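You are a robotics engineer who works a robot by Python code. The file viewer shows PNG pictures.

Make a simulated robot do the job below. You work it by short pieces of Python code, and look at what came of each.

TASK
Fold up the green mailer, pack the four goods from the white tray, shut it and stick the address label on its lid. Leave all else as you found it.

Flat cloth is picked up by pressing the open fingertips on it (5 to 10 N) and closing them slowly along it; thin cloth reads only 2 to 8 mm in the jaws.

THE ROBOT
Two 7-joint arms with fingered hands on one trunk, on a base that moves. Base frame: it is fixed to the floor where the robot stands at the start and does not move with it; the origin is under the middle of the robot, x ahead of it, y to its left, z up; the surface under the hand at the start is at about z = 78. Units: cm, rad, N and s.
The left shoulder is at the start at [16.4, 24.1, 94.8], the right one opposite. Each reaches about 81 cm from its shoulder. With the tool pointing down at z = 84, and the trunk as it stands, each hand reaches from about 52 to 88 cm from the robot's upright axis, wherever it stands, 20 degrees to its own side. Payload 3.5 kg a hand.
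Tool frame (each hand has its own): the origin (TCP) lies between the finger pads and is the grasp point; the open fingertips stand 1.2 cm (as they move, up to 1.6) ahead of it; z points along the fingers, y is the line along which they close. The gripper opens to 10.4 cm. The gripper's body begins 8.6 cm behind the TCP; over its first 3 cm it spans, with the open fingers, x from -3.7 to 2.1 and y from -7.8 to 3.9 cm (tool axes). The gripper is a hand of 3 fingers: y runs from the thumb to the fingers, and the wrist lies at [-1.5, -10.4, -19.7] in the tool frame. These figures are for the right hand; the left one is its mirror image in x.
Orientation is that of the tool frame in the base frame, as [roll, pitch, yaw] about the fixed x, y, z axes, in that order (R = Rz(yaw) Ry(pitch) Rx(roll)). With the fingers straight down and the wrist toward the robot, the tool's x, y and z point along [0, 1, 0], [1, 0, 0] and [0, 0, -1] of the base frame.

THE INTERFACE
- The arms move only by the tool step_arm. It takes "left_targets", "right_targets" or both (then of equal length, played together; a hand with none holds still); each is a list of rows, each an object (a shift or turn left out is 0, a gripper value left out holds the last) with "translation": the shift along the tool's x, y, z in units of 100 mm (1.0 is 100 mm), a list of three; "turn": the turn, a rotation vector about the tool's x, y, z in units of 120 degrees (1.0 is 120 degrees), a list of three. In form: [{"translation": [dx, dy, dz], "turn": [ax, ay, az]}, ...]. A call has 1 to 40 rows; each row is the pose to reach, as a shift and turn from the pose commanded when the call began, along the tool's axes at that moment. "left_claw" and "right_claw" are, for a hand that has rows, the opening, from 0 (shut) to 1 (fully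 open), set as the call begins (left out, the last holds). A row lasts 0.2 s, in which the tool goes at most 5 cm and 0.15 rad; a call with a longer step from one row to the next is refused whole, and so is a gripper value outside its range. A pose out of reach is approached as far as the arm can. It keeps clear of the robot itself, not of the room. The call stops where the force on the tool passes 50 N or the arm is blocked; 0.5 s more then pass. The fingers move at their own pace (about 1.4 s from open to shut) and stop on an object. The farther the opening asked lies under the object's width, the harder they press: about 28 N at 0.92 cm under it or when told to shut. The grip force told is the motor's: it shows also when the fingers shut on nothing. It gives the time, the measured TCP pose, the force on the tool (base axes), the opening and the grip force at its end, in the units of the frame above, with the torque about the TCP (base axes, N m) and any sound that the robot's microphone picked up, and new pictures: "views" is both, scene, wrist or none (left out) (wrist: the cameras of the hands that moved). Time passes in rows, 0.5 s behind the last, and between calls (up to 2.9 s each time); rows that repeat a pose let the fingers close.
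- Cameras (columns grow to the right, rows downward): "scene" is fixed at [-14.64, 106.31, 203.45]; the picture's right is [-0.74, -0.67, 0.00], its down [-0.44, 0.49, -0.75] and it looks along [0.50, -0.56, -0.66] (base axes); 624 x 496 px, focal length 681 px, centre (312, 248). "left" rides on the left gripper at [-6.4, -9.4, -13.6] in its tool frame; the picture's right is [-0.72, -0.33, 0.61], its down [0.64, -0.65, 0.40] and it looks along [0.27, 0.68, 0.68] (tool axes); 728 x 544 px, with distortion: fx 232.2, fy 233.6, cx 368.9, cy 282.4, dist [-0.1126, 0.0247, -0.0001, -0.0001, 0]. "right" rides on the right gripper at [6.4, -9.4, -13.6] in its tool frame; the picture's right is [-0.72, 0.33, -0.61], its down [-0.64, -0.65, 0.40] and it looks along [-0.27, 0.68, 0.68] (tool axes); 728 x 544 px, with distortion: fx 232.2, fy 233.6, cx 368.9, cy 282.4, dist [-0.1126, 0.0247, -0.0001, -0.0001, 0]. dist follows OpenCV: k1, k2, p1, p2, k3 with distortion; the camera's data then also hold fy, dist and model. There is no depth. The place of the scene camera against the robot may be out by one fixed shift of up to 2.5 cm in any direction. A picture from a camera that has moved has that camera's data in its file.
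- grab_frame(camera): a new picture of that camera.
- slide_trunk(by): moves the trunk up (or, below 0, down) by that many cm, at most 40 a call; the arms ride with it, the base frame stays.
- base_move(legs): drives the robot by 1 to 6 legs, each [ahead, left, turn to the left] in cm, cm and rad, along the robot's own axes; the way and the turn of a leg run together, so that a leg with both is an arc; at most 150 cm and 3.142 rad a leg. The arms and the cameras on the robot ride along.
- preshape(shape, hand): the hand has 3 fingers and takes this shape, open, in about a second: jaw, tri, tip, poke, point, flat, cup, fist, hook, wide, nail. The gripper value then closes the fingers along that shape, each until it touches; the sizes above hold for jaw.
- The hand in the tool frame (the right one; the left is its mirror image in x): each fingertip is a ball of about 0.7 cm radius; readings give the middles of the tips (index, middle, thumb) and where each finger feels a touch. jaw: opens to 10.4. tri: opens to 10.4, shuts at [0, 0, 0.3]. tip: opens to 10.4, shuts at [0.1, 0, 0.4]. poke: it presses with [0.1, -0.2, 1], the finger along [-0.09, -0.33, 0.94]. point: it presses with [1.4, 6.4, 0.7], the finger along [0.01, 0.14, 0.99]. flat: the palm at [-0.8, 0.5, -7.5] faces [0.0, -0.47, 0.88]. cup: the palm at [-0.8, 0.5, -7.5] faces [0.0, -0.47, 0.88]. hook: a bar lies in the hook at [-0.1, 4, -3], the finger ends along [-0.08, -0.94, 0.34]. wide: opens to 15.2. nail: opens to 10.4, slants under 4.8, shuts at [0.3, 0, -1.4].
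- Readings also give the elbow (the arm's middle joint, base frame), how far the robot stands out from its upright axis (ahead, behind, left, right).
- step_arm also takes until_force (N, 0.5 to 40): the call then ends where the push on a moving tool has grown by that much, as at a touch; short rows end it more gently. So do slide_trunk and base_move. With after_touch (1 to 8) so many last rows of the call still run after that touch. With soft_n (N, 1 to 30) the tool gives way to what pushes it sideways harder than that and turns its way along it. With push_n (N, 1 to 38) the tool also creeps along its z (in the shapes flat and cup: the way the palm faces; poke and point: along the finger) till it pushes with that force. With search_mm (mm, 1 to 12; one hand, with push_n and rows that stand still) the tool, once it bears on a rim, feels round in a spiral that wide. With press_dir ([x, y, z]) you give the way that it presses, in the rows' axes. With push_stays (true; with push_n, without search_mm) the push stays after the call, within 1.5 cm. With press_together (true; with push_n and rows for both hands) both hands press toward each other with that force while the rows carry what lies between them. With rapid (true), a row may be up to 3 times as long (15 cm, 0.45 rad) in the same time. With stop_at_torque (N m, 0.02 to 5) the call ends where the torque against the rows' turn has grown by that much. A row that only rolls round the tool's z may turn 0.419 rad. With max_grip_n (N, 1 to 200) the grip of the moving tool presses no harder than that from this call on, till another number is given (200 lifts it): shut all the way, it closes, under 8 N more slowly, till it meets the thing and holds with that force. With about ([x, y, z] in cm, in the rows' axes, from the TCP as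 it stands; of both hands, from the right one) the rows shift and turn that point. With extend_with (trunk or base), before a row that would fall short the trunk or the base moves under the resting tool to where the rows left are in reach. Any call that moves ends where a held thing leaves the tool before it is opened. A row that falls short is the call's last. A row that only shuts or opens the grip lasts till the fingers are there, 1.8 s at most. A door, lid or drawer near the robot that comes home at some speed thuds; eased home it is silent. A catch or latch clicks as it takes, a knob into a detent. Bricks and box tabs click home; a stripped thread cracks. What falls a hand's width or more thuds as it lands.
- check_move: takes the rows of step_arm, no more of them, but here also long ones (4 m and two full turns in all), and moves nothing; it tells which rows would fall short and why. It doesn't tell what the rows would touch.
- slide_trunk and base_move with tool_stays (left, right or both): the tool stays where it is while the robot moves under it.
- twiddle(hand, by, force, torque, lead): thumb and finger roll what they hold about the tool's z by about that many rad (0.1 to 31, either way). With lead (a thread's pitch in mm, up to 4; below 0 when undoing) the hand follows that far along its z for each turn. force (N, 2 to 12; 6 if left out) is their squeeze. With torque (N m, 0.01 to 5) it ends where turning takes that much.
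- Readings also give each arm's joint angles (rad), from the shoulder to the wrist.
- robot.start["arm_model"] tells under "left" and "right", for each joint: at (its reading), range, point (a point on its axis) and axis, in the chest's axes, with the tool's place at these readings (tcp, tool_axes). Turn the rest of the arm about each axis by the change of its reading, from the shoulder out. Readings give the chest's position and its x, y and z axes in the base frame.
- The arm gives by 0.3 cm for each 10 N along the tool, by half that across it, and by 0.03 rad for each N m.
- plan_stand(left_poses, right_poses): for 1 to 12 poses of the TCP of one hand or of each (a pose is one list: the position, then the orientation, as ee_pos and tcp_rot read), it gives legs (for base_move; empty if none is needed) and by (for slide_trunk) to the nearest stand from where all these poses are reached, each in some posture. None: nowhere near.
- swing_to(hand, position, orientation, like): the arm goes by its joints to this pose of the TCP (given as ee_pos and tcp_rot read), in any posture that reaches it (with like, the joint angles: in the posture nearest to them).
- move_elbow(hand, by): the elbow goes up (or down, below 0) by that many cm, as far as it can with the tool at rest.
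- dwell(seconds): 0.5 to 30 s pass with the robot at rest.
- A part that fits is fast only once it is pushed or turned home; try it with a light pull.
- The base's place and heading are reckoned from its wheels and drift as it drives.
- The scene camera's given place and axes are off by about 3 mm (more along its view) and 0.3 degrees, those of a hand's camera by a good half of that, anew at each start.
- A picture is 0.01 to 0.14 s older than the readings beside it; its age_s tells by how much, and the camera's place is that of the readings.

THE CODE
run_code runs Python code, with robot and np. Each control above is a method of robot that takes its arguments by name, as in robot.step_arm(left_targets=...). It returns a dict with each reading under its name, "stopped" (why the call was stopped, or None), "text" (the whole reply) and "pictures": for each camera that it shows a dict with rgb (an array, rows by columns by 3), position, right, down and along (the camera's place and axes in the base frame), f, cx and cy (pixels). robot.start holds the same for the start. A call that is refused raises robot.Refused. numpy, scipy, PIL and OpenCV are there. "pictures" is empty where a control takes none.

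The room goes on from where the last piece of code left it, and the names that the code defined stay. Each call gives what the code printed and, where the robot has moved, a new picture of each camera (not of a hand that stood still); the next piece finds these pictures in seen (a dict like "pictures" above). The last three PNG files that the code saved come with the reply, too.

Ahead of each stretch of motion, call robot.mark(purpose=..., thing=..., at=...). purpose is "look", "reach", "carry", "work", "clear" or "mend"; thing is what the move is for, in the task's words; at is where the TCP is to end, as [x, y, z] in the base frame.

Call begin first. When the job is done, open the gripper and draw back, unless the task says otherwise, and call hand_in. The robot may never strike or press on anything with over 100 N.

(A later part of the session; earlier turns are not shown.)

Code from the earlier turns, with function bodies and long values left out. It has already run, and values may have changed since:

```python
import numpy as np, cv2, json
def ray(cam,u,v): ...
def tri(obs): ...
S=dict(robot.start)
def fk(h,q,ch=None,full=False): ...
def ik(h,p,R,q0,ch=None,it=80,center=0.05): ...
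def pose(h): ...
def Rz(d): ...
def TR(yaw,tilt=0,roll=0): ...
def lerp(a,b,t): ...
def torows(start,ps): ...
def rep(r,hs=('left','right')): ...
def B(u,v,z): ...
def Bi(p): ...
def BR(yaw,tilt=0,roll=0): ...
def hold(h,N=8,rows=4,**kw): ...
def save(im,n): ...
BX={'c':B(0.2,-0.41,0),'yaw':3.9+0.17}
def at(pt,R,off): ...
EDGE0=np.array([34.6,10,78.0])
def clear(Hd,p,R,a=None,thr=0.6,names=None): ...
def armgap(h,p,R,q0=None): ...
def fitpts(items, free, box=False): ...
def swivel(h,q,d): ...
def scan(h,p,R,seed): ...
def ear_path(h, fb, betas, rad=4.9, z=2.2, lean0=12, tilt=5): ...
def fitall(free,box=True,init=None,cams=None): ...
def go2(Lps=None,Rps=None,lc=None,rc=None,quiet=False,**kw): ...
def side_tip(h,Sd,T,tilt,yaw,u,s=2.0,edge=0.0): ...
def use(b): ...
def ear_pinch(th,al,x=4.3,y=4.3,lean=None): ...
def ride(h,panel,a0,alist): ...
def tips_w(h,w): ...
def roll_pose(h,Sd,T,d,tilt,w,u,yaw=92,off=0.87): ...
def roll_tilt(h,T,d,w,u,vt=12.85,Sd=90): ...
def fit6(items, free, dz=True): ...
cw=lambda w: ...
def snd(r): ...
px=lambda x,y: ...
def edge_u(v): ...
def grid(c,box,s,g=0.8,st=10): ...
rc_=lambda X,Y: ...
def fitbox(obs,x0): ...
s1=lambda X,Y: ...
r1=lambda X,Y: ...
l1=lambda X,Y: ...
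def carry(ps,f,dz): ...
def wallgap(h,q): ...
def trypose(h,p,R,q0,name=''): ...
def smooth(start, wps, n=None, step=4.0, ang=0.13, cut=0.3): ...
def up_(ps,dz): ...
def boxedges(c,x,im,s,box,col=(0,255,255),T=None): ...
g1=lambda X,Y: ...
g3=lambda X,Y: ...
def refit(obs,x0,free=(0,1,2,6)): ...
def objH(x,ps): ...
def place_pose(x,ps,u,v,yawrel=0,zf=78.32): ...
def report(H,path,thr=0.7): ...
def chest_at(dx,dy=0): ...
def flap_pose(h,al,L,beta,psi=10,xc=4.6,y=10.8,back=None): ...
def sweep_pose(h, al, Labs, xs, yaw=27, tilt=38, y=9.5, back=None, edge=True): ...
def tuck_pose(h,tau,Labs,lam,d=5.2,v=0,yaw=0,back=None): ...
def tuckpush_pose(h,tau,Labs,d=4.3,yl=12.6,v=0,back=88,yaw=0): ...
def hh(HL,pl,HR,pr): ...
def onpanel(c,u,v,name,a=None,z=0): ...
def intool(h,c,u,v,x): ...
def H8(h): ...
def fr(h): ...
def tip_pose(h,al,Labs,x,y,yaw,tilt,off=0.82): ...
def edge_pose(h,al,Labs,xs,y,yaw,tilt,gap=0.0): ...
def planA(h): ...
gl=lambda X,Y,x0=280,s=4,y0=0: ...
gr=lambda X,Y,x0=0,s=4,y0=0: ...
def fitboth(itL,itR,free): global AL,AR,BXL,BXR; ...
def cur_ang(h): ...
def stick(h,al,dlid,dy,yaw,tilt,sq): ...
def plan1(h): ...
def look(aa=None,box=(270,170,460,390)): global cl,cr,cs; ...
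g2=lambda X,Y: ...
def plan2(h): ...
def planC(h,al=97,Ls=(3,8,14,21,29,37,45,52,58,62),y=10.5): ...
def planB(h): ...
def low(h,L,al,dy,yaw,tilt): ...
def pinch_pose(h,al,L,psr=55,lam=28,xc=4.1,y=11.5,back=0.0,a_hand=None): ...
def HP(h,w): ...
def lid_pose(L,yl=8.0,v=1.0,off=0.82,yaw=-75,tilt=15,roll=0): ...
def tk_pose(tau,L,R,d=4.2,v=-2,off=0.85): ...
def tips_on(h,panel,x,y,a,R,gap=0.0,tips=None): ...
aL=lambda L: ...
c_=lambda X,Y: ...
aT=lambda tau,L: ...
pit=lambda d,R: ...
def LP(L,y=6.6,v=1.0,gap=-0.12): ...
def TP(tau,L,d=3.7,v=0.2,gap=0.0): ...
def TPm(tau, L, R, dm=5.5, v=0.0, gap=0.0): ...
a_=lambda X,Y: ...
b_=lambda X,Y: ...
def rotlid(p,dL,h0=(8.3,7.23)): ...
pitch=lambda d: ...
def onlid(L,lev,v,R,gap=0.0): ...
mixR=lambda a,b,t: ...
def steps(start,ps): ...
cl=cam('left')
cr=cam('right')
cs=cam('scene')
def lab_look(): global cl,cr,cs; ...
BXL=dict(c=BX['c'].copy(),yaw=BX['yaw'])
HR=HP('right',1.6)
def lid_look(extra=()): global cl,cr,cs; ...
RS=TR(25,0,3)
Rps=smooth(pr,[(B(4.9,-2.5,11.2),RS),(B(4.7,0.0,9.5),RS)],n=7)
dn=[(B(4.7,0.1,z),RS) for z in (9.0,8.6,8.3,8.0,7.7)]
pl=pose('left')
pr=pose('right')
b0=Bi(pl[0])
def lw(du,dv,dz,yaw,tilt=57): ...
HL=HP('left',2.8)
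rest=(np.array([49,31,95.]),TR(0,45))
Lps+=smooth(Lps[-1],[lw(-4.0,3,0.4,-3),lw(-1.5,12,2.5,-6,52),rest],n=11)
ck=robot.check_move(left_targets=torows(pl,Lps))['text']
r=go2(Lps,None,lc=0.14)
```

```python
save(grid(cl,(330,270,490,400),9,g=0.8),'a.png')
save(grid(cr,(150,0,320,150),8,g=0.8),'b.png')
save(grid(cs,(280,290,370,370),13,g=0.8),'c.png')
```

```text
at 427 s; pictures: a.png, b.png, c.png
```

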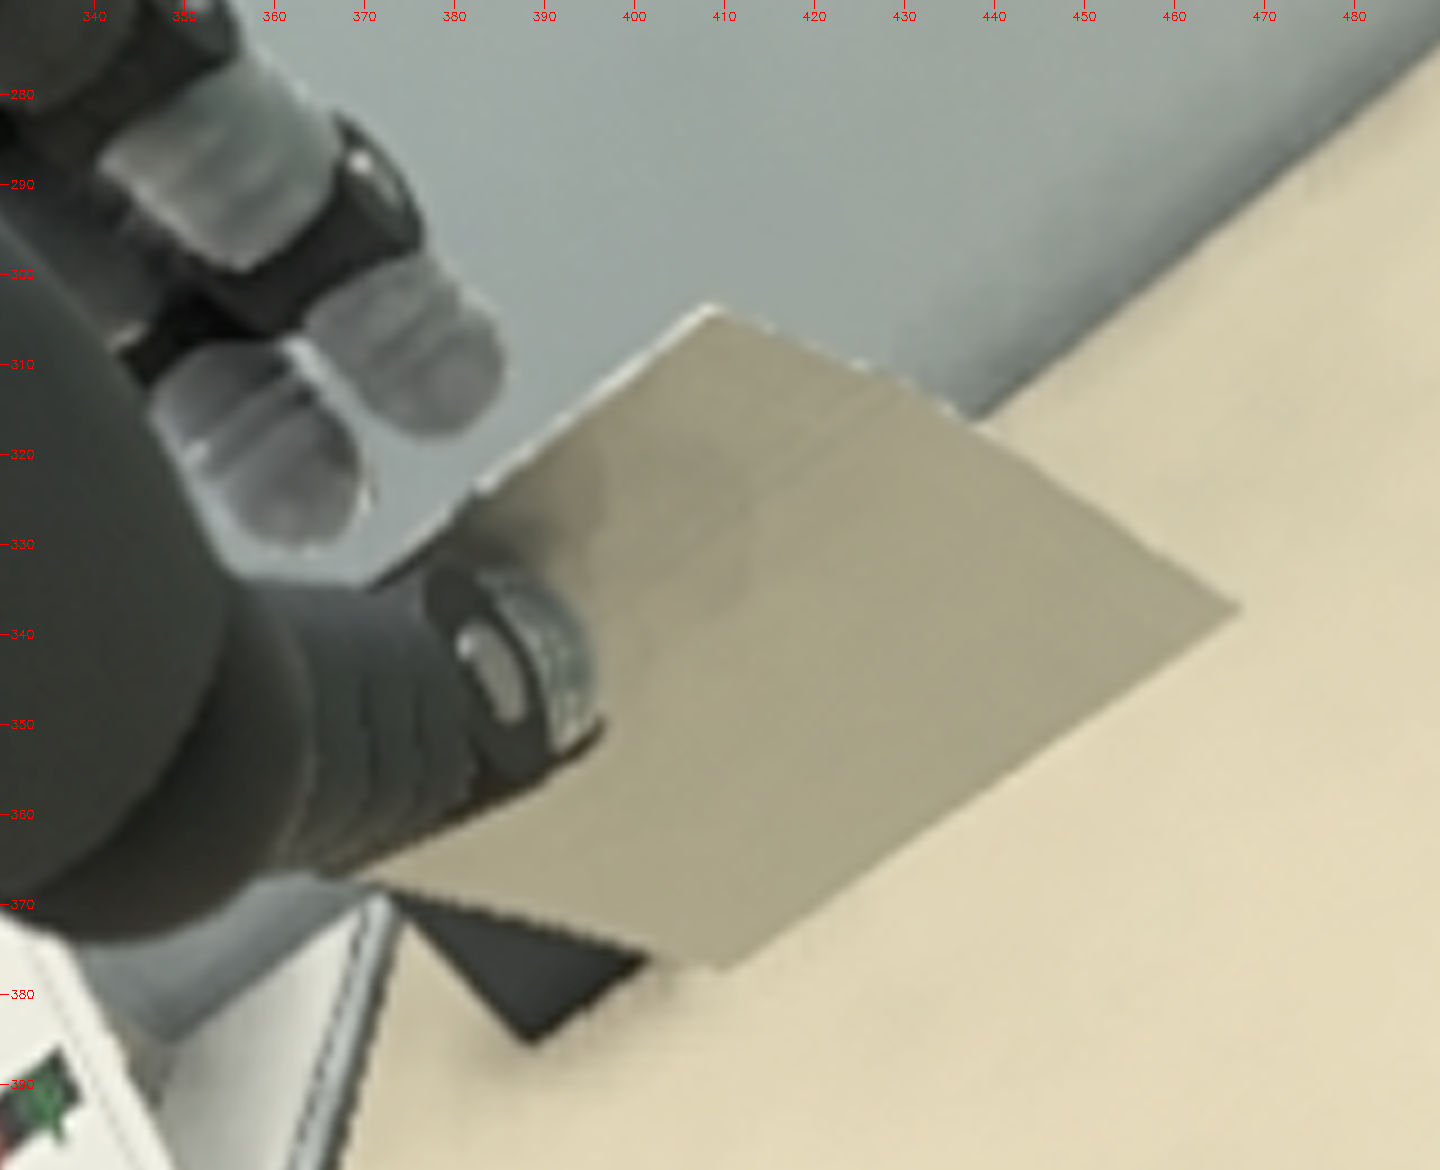

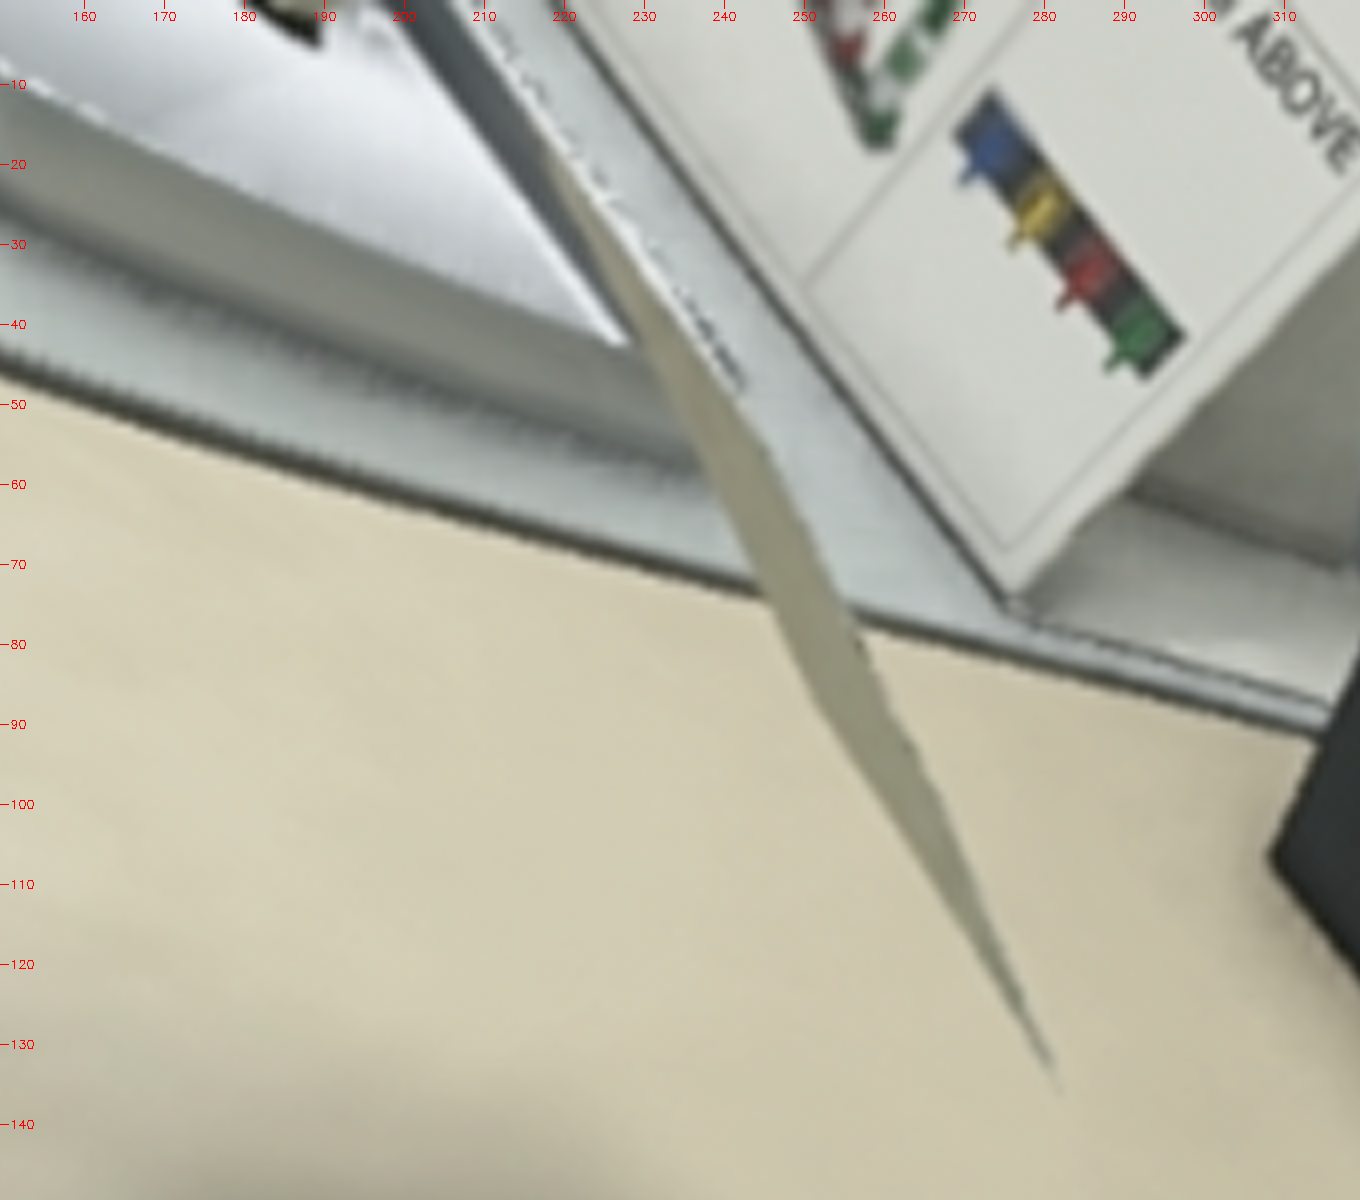

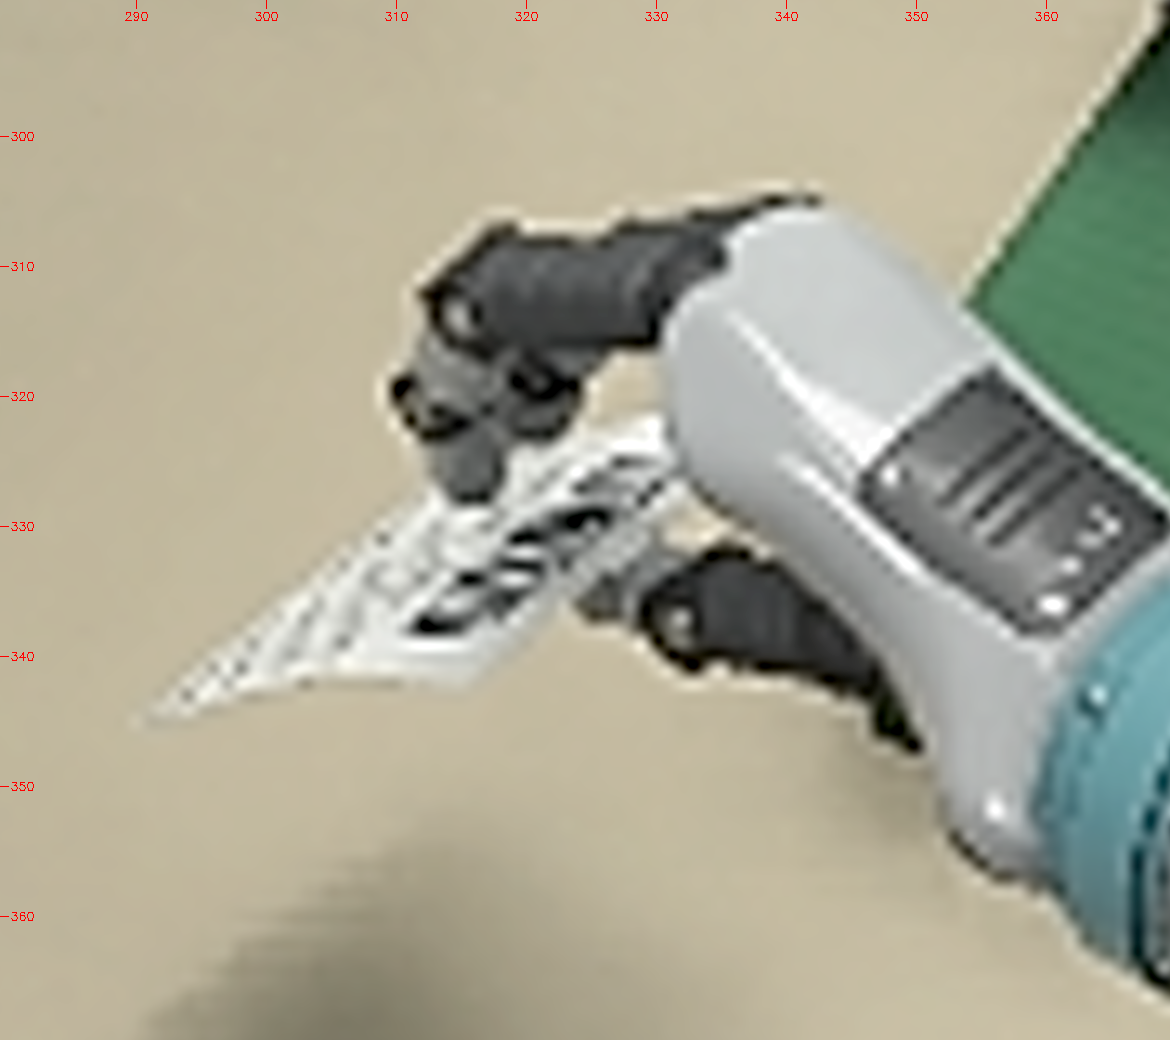

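```python
p,R=pose('left')
ob={'FR':[(cl,467.5,337),(cr,282,136)],'FL':[(cl,409.8,377.5),(cr,252,88),(cs,290,345.3)]}
LT2={}
for k,o in ob.items():
    q,e=tri(o);LT2[k]=R.T@(q-p);print(k,q.round(2),np.round(e,2),'rel',(q-p).round(2),'tool',LT2[k].round(2))
# near corners from known lateral offsets
def onx(c,u,v,x):
    d=R.T@ray(c,u,v);o=R.T@(c['position']-p);return o+d*(x-o[0])/d[0]
print('NR',onx(cl,408.5,303,-3.65).round(2),'NL',onx(cs,316,342,3.95).round(2))
print('edge',[onx(cl,u,v,-3.65).round(2) for u,v in((408.5,303),(420,307.7),(430,311.8),(438,316),(450,324.3),(467.5,337))])
use(BXL)
items=[(cr,'lid',(0,10.9,-0.1),(612/2.2,467/2.2)),(cr,'lid',(0,-10.9,-0.1),(976/2.2,880/2.2)),(cl,'lid',(0,10.9,-0.1),(1260/2.2,688/2.2)),(cl,'base',(7.92,11.87,0),(1355/2.2,862/2.2)),
(cs,'lid',(15.4,-10.9,-0.1),(320+1000/8-.5,225+500/8-.5)),(cs,'front',(7.25,11.7,-0.1),(320+1055/8-.5,225+503/8-.5))]
s=fit6(items,[],dz=False);print(s.fun.round(1))
BXL=dict(c=BX['c'].copy(),yaw=BX['yaw']);BXR=dict(c=BX['c'].copy(),yaw=BX['yaw'])
print('corner to table edge',[round(float((B(-7.92,v,0)-EDGE0)@Rz(4.1)[:,0]),2) for v in(11.87,-11.87)])
lid_look()
```

```text
FR [55.33 26.74 87.01] [0.06 0.06] rel [ 6.45 -4.18 -7.86] tool [-4.18 -1.05 10.11]
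FL [55.53 34.24 86.86] [0.11 0.12 0.12] rel [ 6.65  3.32 -8.01] tool [ 3.32 -1.   10.36]
NR [-3.65 -1.16 -1.21] NL [ 3.95 -1.18 -1.21]
edge [array([-3.65, -1.16, -1.21]), array([-3.65, -0.61,  0.97]), array([-3.65,  0.  ,  3.38]), array([-3.65,  0.39,  5.52]), array([-3.65,  0.57,  8.77]), array([-3.65,  0.74, 14.9 ])]
{} [45.42  6.67 78.2 ] 11.4 rms 1.4
[ 0.4  0.  -3.  -1.5 -1.5 -0.8  2.5 -1.7  0.1  1.5  0.1  0.2  0. ]
corner to table edge [1.19, 4.22]
at 427 s; pictures: a.png, b.png, c.png
```

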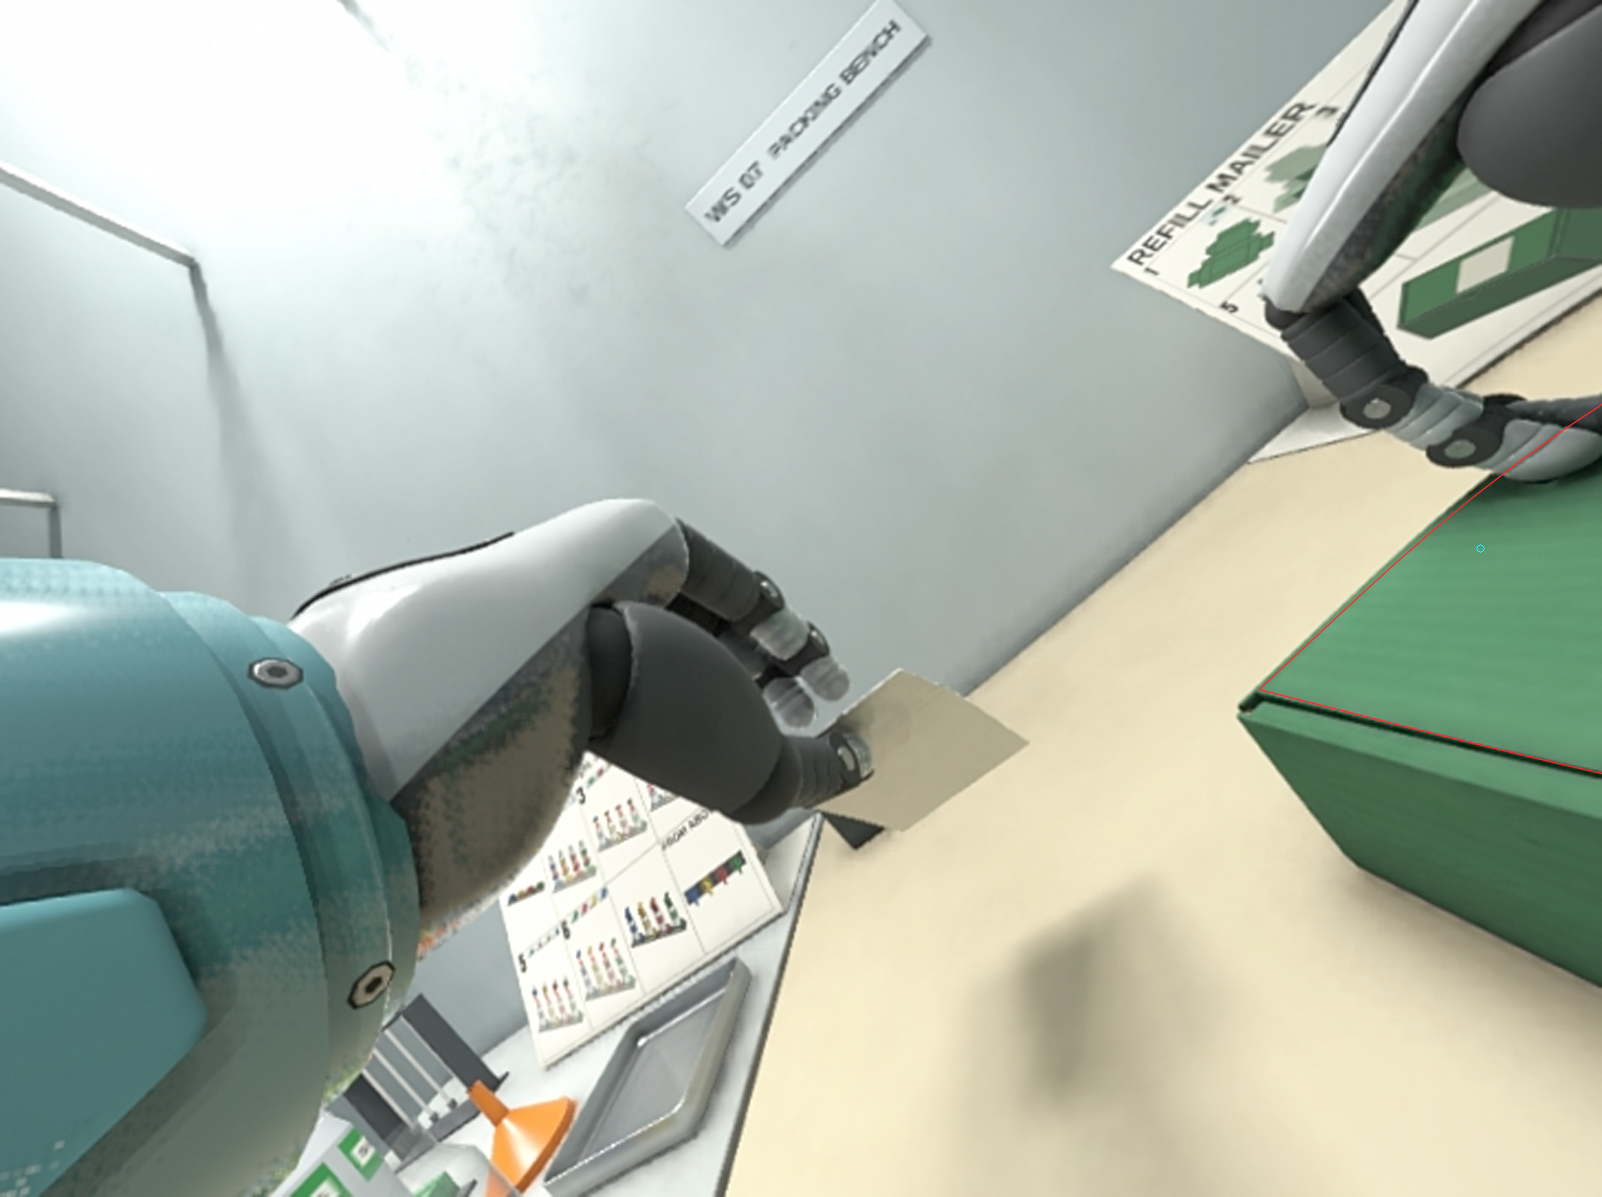

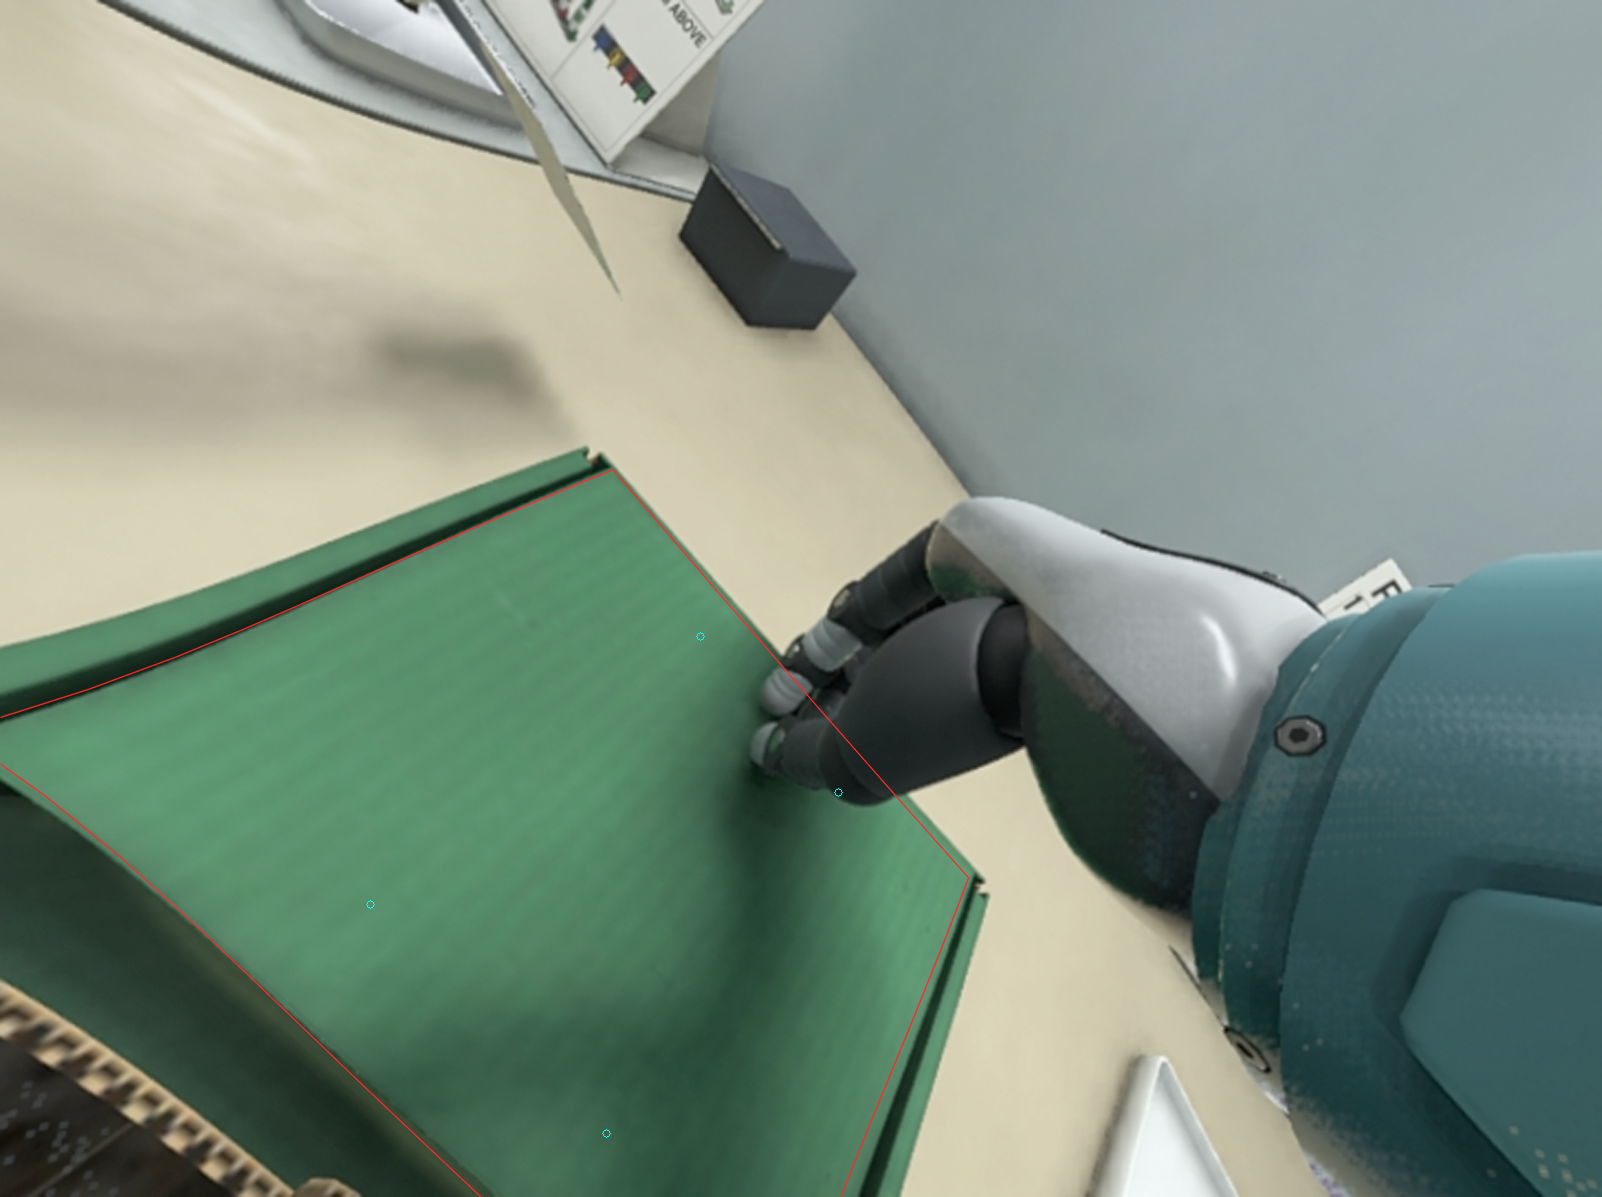

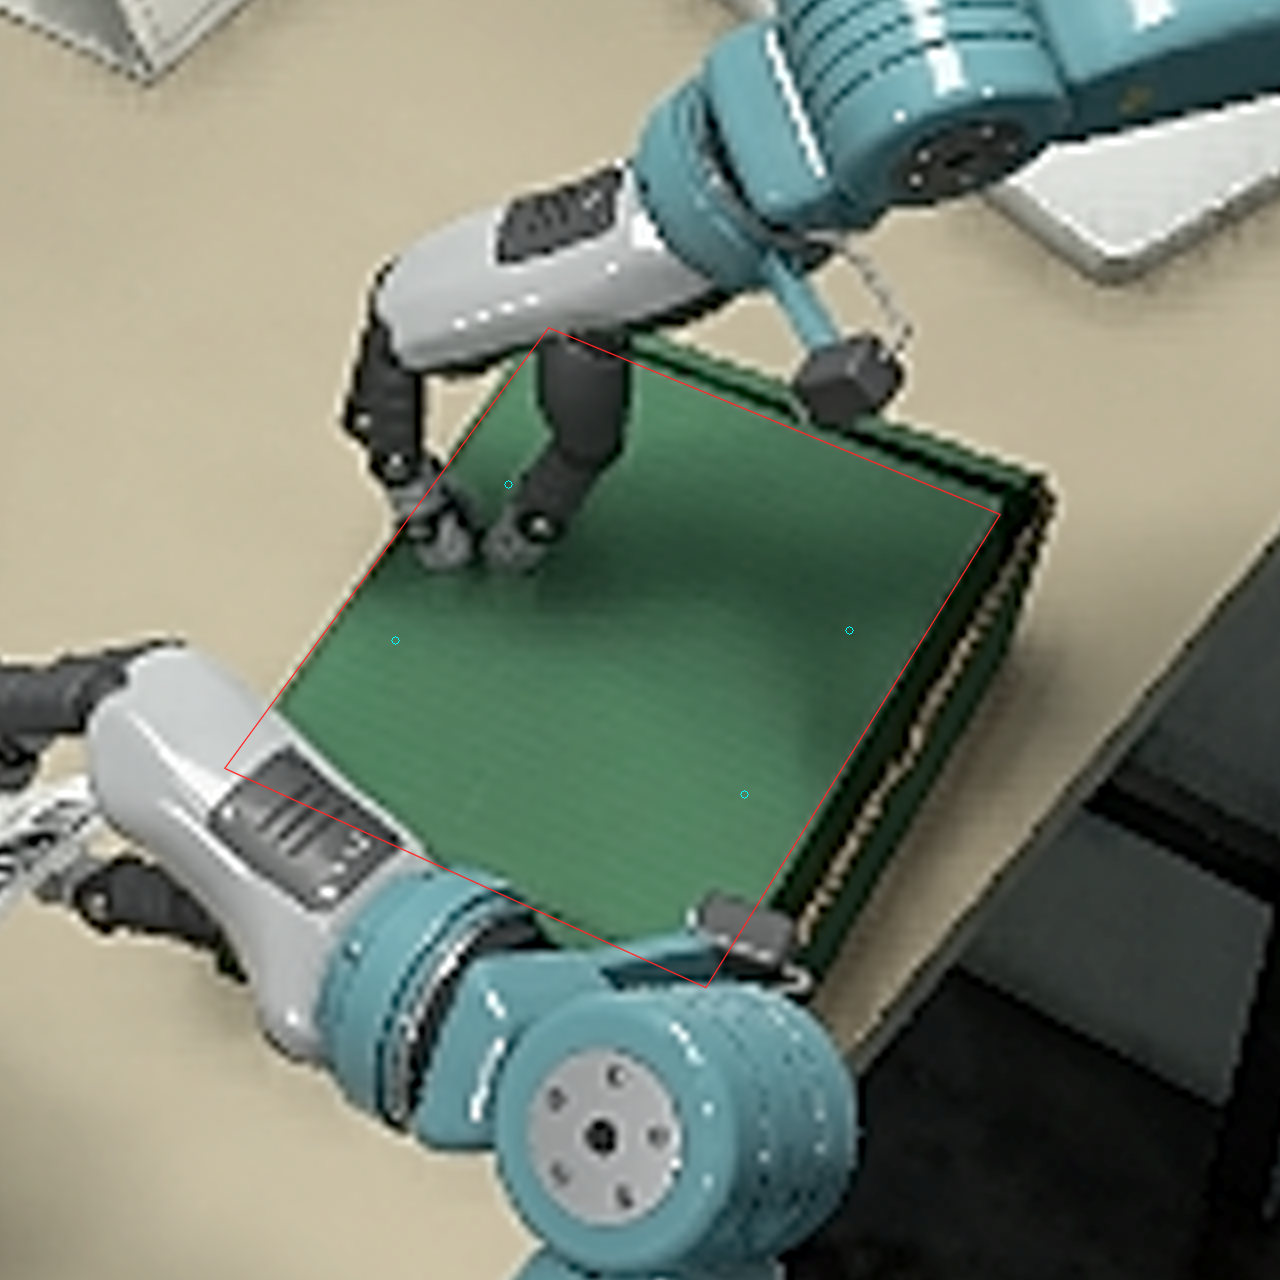

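```python
BXL=dict(c=np.array([45.48,6.6,78.2]),yaw=11.8);BXR=dict(c=BXL['c'].copy(),yaw=11.8);use(BXL)
pl=pose('left');pr=pose('right');H1=np.array([0.06,-0.69,1.03]);ue=6.25
hp=lambda a,z,th,v=0.0:at(B(ue-a,v,z),BR(0,th,2.3),H1)
hov=hp(6.3,7.3+6.7+2.0,45)
Lps=smooth(pl,[(np.array([46.5,14,96.3]),lerp(pl,hov,0.7)[1]),hov],n=11)
restR=(np.array([52,-21,96.]),TR(10,15,5))
Rps=smooth(pr,[(pr[0]+[0.3,-1.5,3.2],pr[1]),(np.array([52,-9,93.5]),lerp(pr,restR,0.5)[1]),restR],n=11)
Lps=[pl]*3+Lps;Rps=Rps+[Rps[-1]]*3
lay=[hp(a,7.3+b,45) for a,b in ((6.3,7.7),(6.35,6.8),(7.05,5.85),(7.8,4.7),(8.4,3.5),(8.8,2.3),(9.0,1.4),(9.05,1.1))]
pit=[hp(a,z,th) for a,z,th in ((9.07,8.3,41),(9.1,8.15,34),(9.12,8.0,27),(9.13,7.9,20),(9.14,7.85,13),(9.15,7.8,6),(9.15,7.8,0),(9.15,7.85,-5))]
HL=HP('left',2.9);HR=HP('right',1.8)
print(steps(pl,Lps),steps(pr,Rps),steps(lay[-1],pit),[round(float(hh(HL,a,HR,b)),1) for a,b in zip(Lps,Rps)],[round(float(hh(HL,a,HR,restR)),1) for a in pit])
print([clear(HL,*a,thr=1.0,names=['lid','front']) for a in [lay[-1]]+pit])
allL=Lps+lay+pit+[(pit[-1][0]+Rz(11.8)@np.array([d,0,0]),pit[-1][1]) for d in (4,-5)];allR=Rps+[restR]*(len(allL)-len(Rps))
print(robot.check_move(left_targets=torows(pl,allL),right_targets=torows(pr,allR))['text'][:400])
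q=S['left_joint angles']
for a in allL[::3]:
    q,ep,er,m=ik('left',*a,q,center=0.0);print(q.round(2),round(ep,1),fk('left',q,None,True)[2][3].round(0))
```

```text
(np.float64(2.64), 0.025) (np.float64(3.29), 0.048) (np.float64(0.21), 0.122) [14.6, 16.8, 19.7, 21.3, 21.7, 21.8, 21.8, 21.7, 21.7, 21.0, 19.3, 16.9, 15.3, 14.6] [19.2, 17.8, 16.4, 15.1, 14.0, 13.2, 12.7, 12.5]
[{'thumb/lid': 0.7}, {'thumb/lid': 0.7}, {'thumb/lid': 0.7}, {'thumb/lid': 0.7}, {'thumb/lid': 0.7}, {'thumb/lid': 0.8}, {'index/lid': 0.9, 'middle/lid': 1.0, 'thumb/lid': 0.8}, {'index/lid': 0.7, 'middle/lid': 0.8, 'thumb/lid': 0.9}, {'index/lid': 0.6, 'middle/lid': 0.6}]
every row is in reach
left fingertips at the last pose, as now bent (base frame): [[40.0, 4.8, 86.5], [39.6, 6.5, 86.6], [37.0, 4.8, 86.9]]
right fingertips at the last pose, as now bent (base frame): [[52.9, -20.3, 95.6], [53.2, -21.9, 95.4], [51.2, -21.2, 95.1]]
[ 1.19  0.6  -0.37  2.23  0.2  -1.41  0.64] 0.0 [17. 48. 80.]
[ 1.21  0.56 -0.41  2.24  0.15 -1.46  0.65] 0.0 [18. 47. 80.]
[ 1.35  0.34 -0.64  2.21 -0.11 -1.69  0.71] 0.0 [22. 40. 81.]
[ 1.46  0.1  -0.84  2.06 -0.33 -1.86  0.77] 0.0 [25. 33. 83.]
[ 1.52 -0.11 -0.98  1.85 -0.47 -1.94  0.85] 0.0 [25. 26. 85.]
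[ 1.49 -0.12 -1.03  1.83 -0.51 -1.94  0.89] 0.0 [24. 26. 84.]
[ 1.42 -0.11 -1.11  1.89 -0.57 -1.97  0.94] 0.0 [23. 26. 82.]
[ 1.37 -0.09 -1.15  1.9  -0.6  -1.97  0.98] 0.0 [22. 26. 80.]
[ 1.31 -0.26 -0.85  1.82 -0.51 -2.01  0.74] 0.0 [21. 22. 80.]
[ 1.36 -0.4  -0.51  1.6  -0.47 -2.01  0.54] 2.9 [21. 19. 83.]
[ 1.57 -0.4  -0.36  1.26 -0.25 -2.01  0.59] 1.1 [23. 19. 88.]
at 427 s; pictures: scene
```

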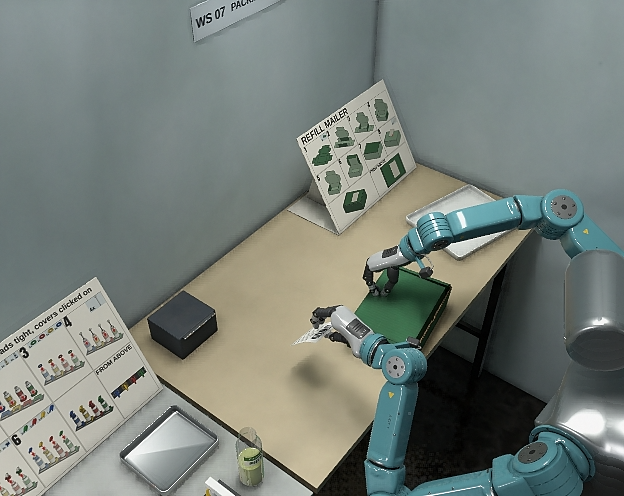

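```python
robot.mark(purpose='mend',thing='address label',at=hov[0].tolist())
r=go2(Lps,Rps,rc=0.3)
p,R=pose('left');lid_look([p+R@v for v in LT2.values()])
```

```text
t 429.8 stopped: None
  left [45.34, 6.51, 95.47] rot [2.363, -0.031, 1.804] F [0.6, 0.9, -0.7] T [0.02, 0.01, -0.01] op 1.14 grip 0.2 elb [25.67, 26.12, 87.29]
     tips [[-0.61, 1.39, 0.4], [1.09, 1.41, 0.38], [0.02, -1.52, 0.45]] q [1.614, -0.093, -1.058, 1.824, -0.37, -1.998, 0.953]
  right [51.92, -21.24, 95.84] rot [2.881, -0.085, 1.765] F [0.4, 0.0, 0.8] T [-0.04, 0.0, -0.04] op 2.86 grip 0.0 elb [13.2, -39.7, 107.15]
     tips [[0.61, 2.31, 0.39], [-1.15, 2.25, 0.33], [-0.01, -2.32, 0.26]] q [2.616, 0.958, -1.972, 1.583, -1.532, 0.85, -2.623]
   left_touch : [None, None, [0.03, -0.77, 0.34]]
   left joints allow a turn about the tool's z of : [3.84, -0.524]
   right joints allow a turn about the tool's z of : [2.269, -0.175]
at 431 s; pictures: scene, right, left, a.png, b.png, c.png
```

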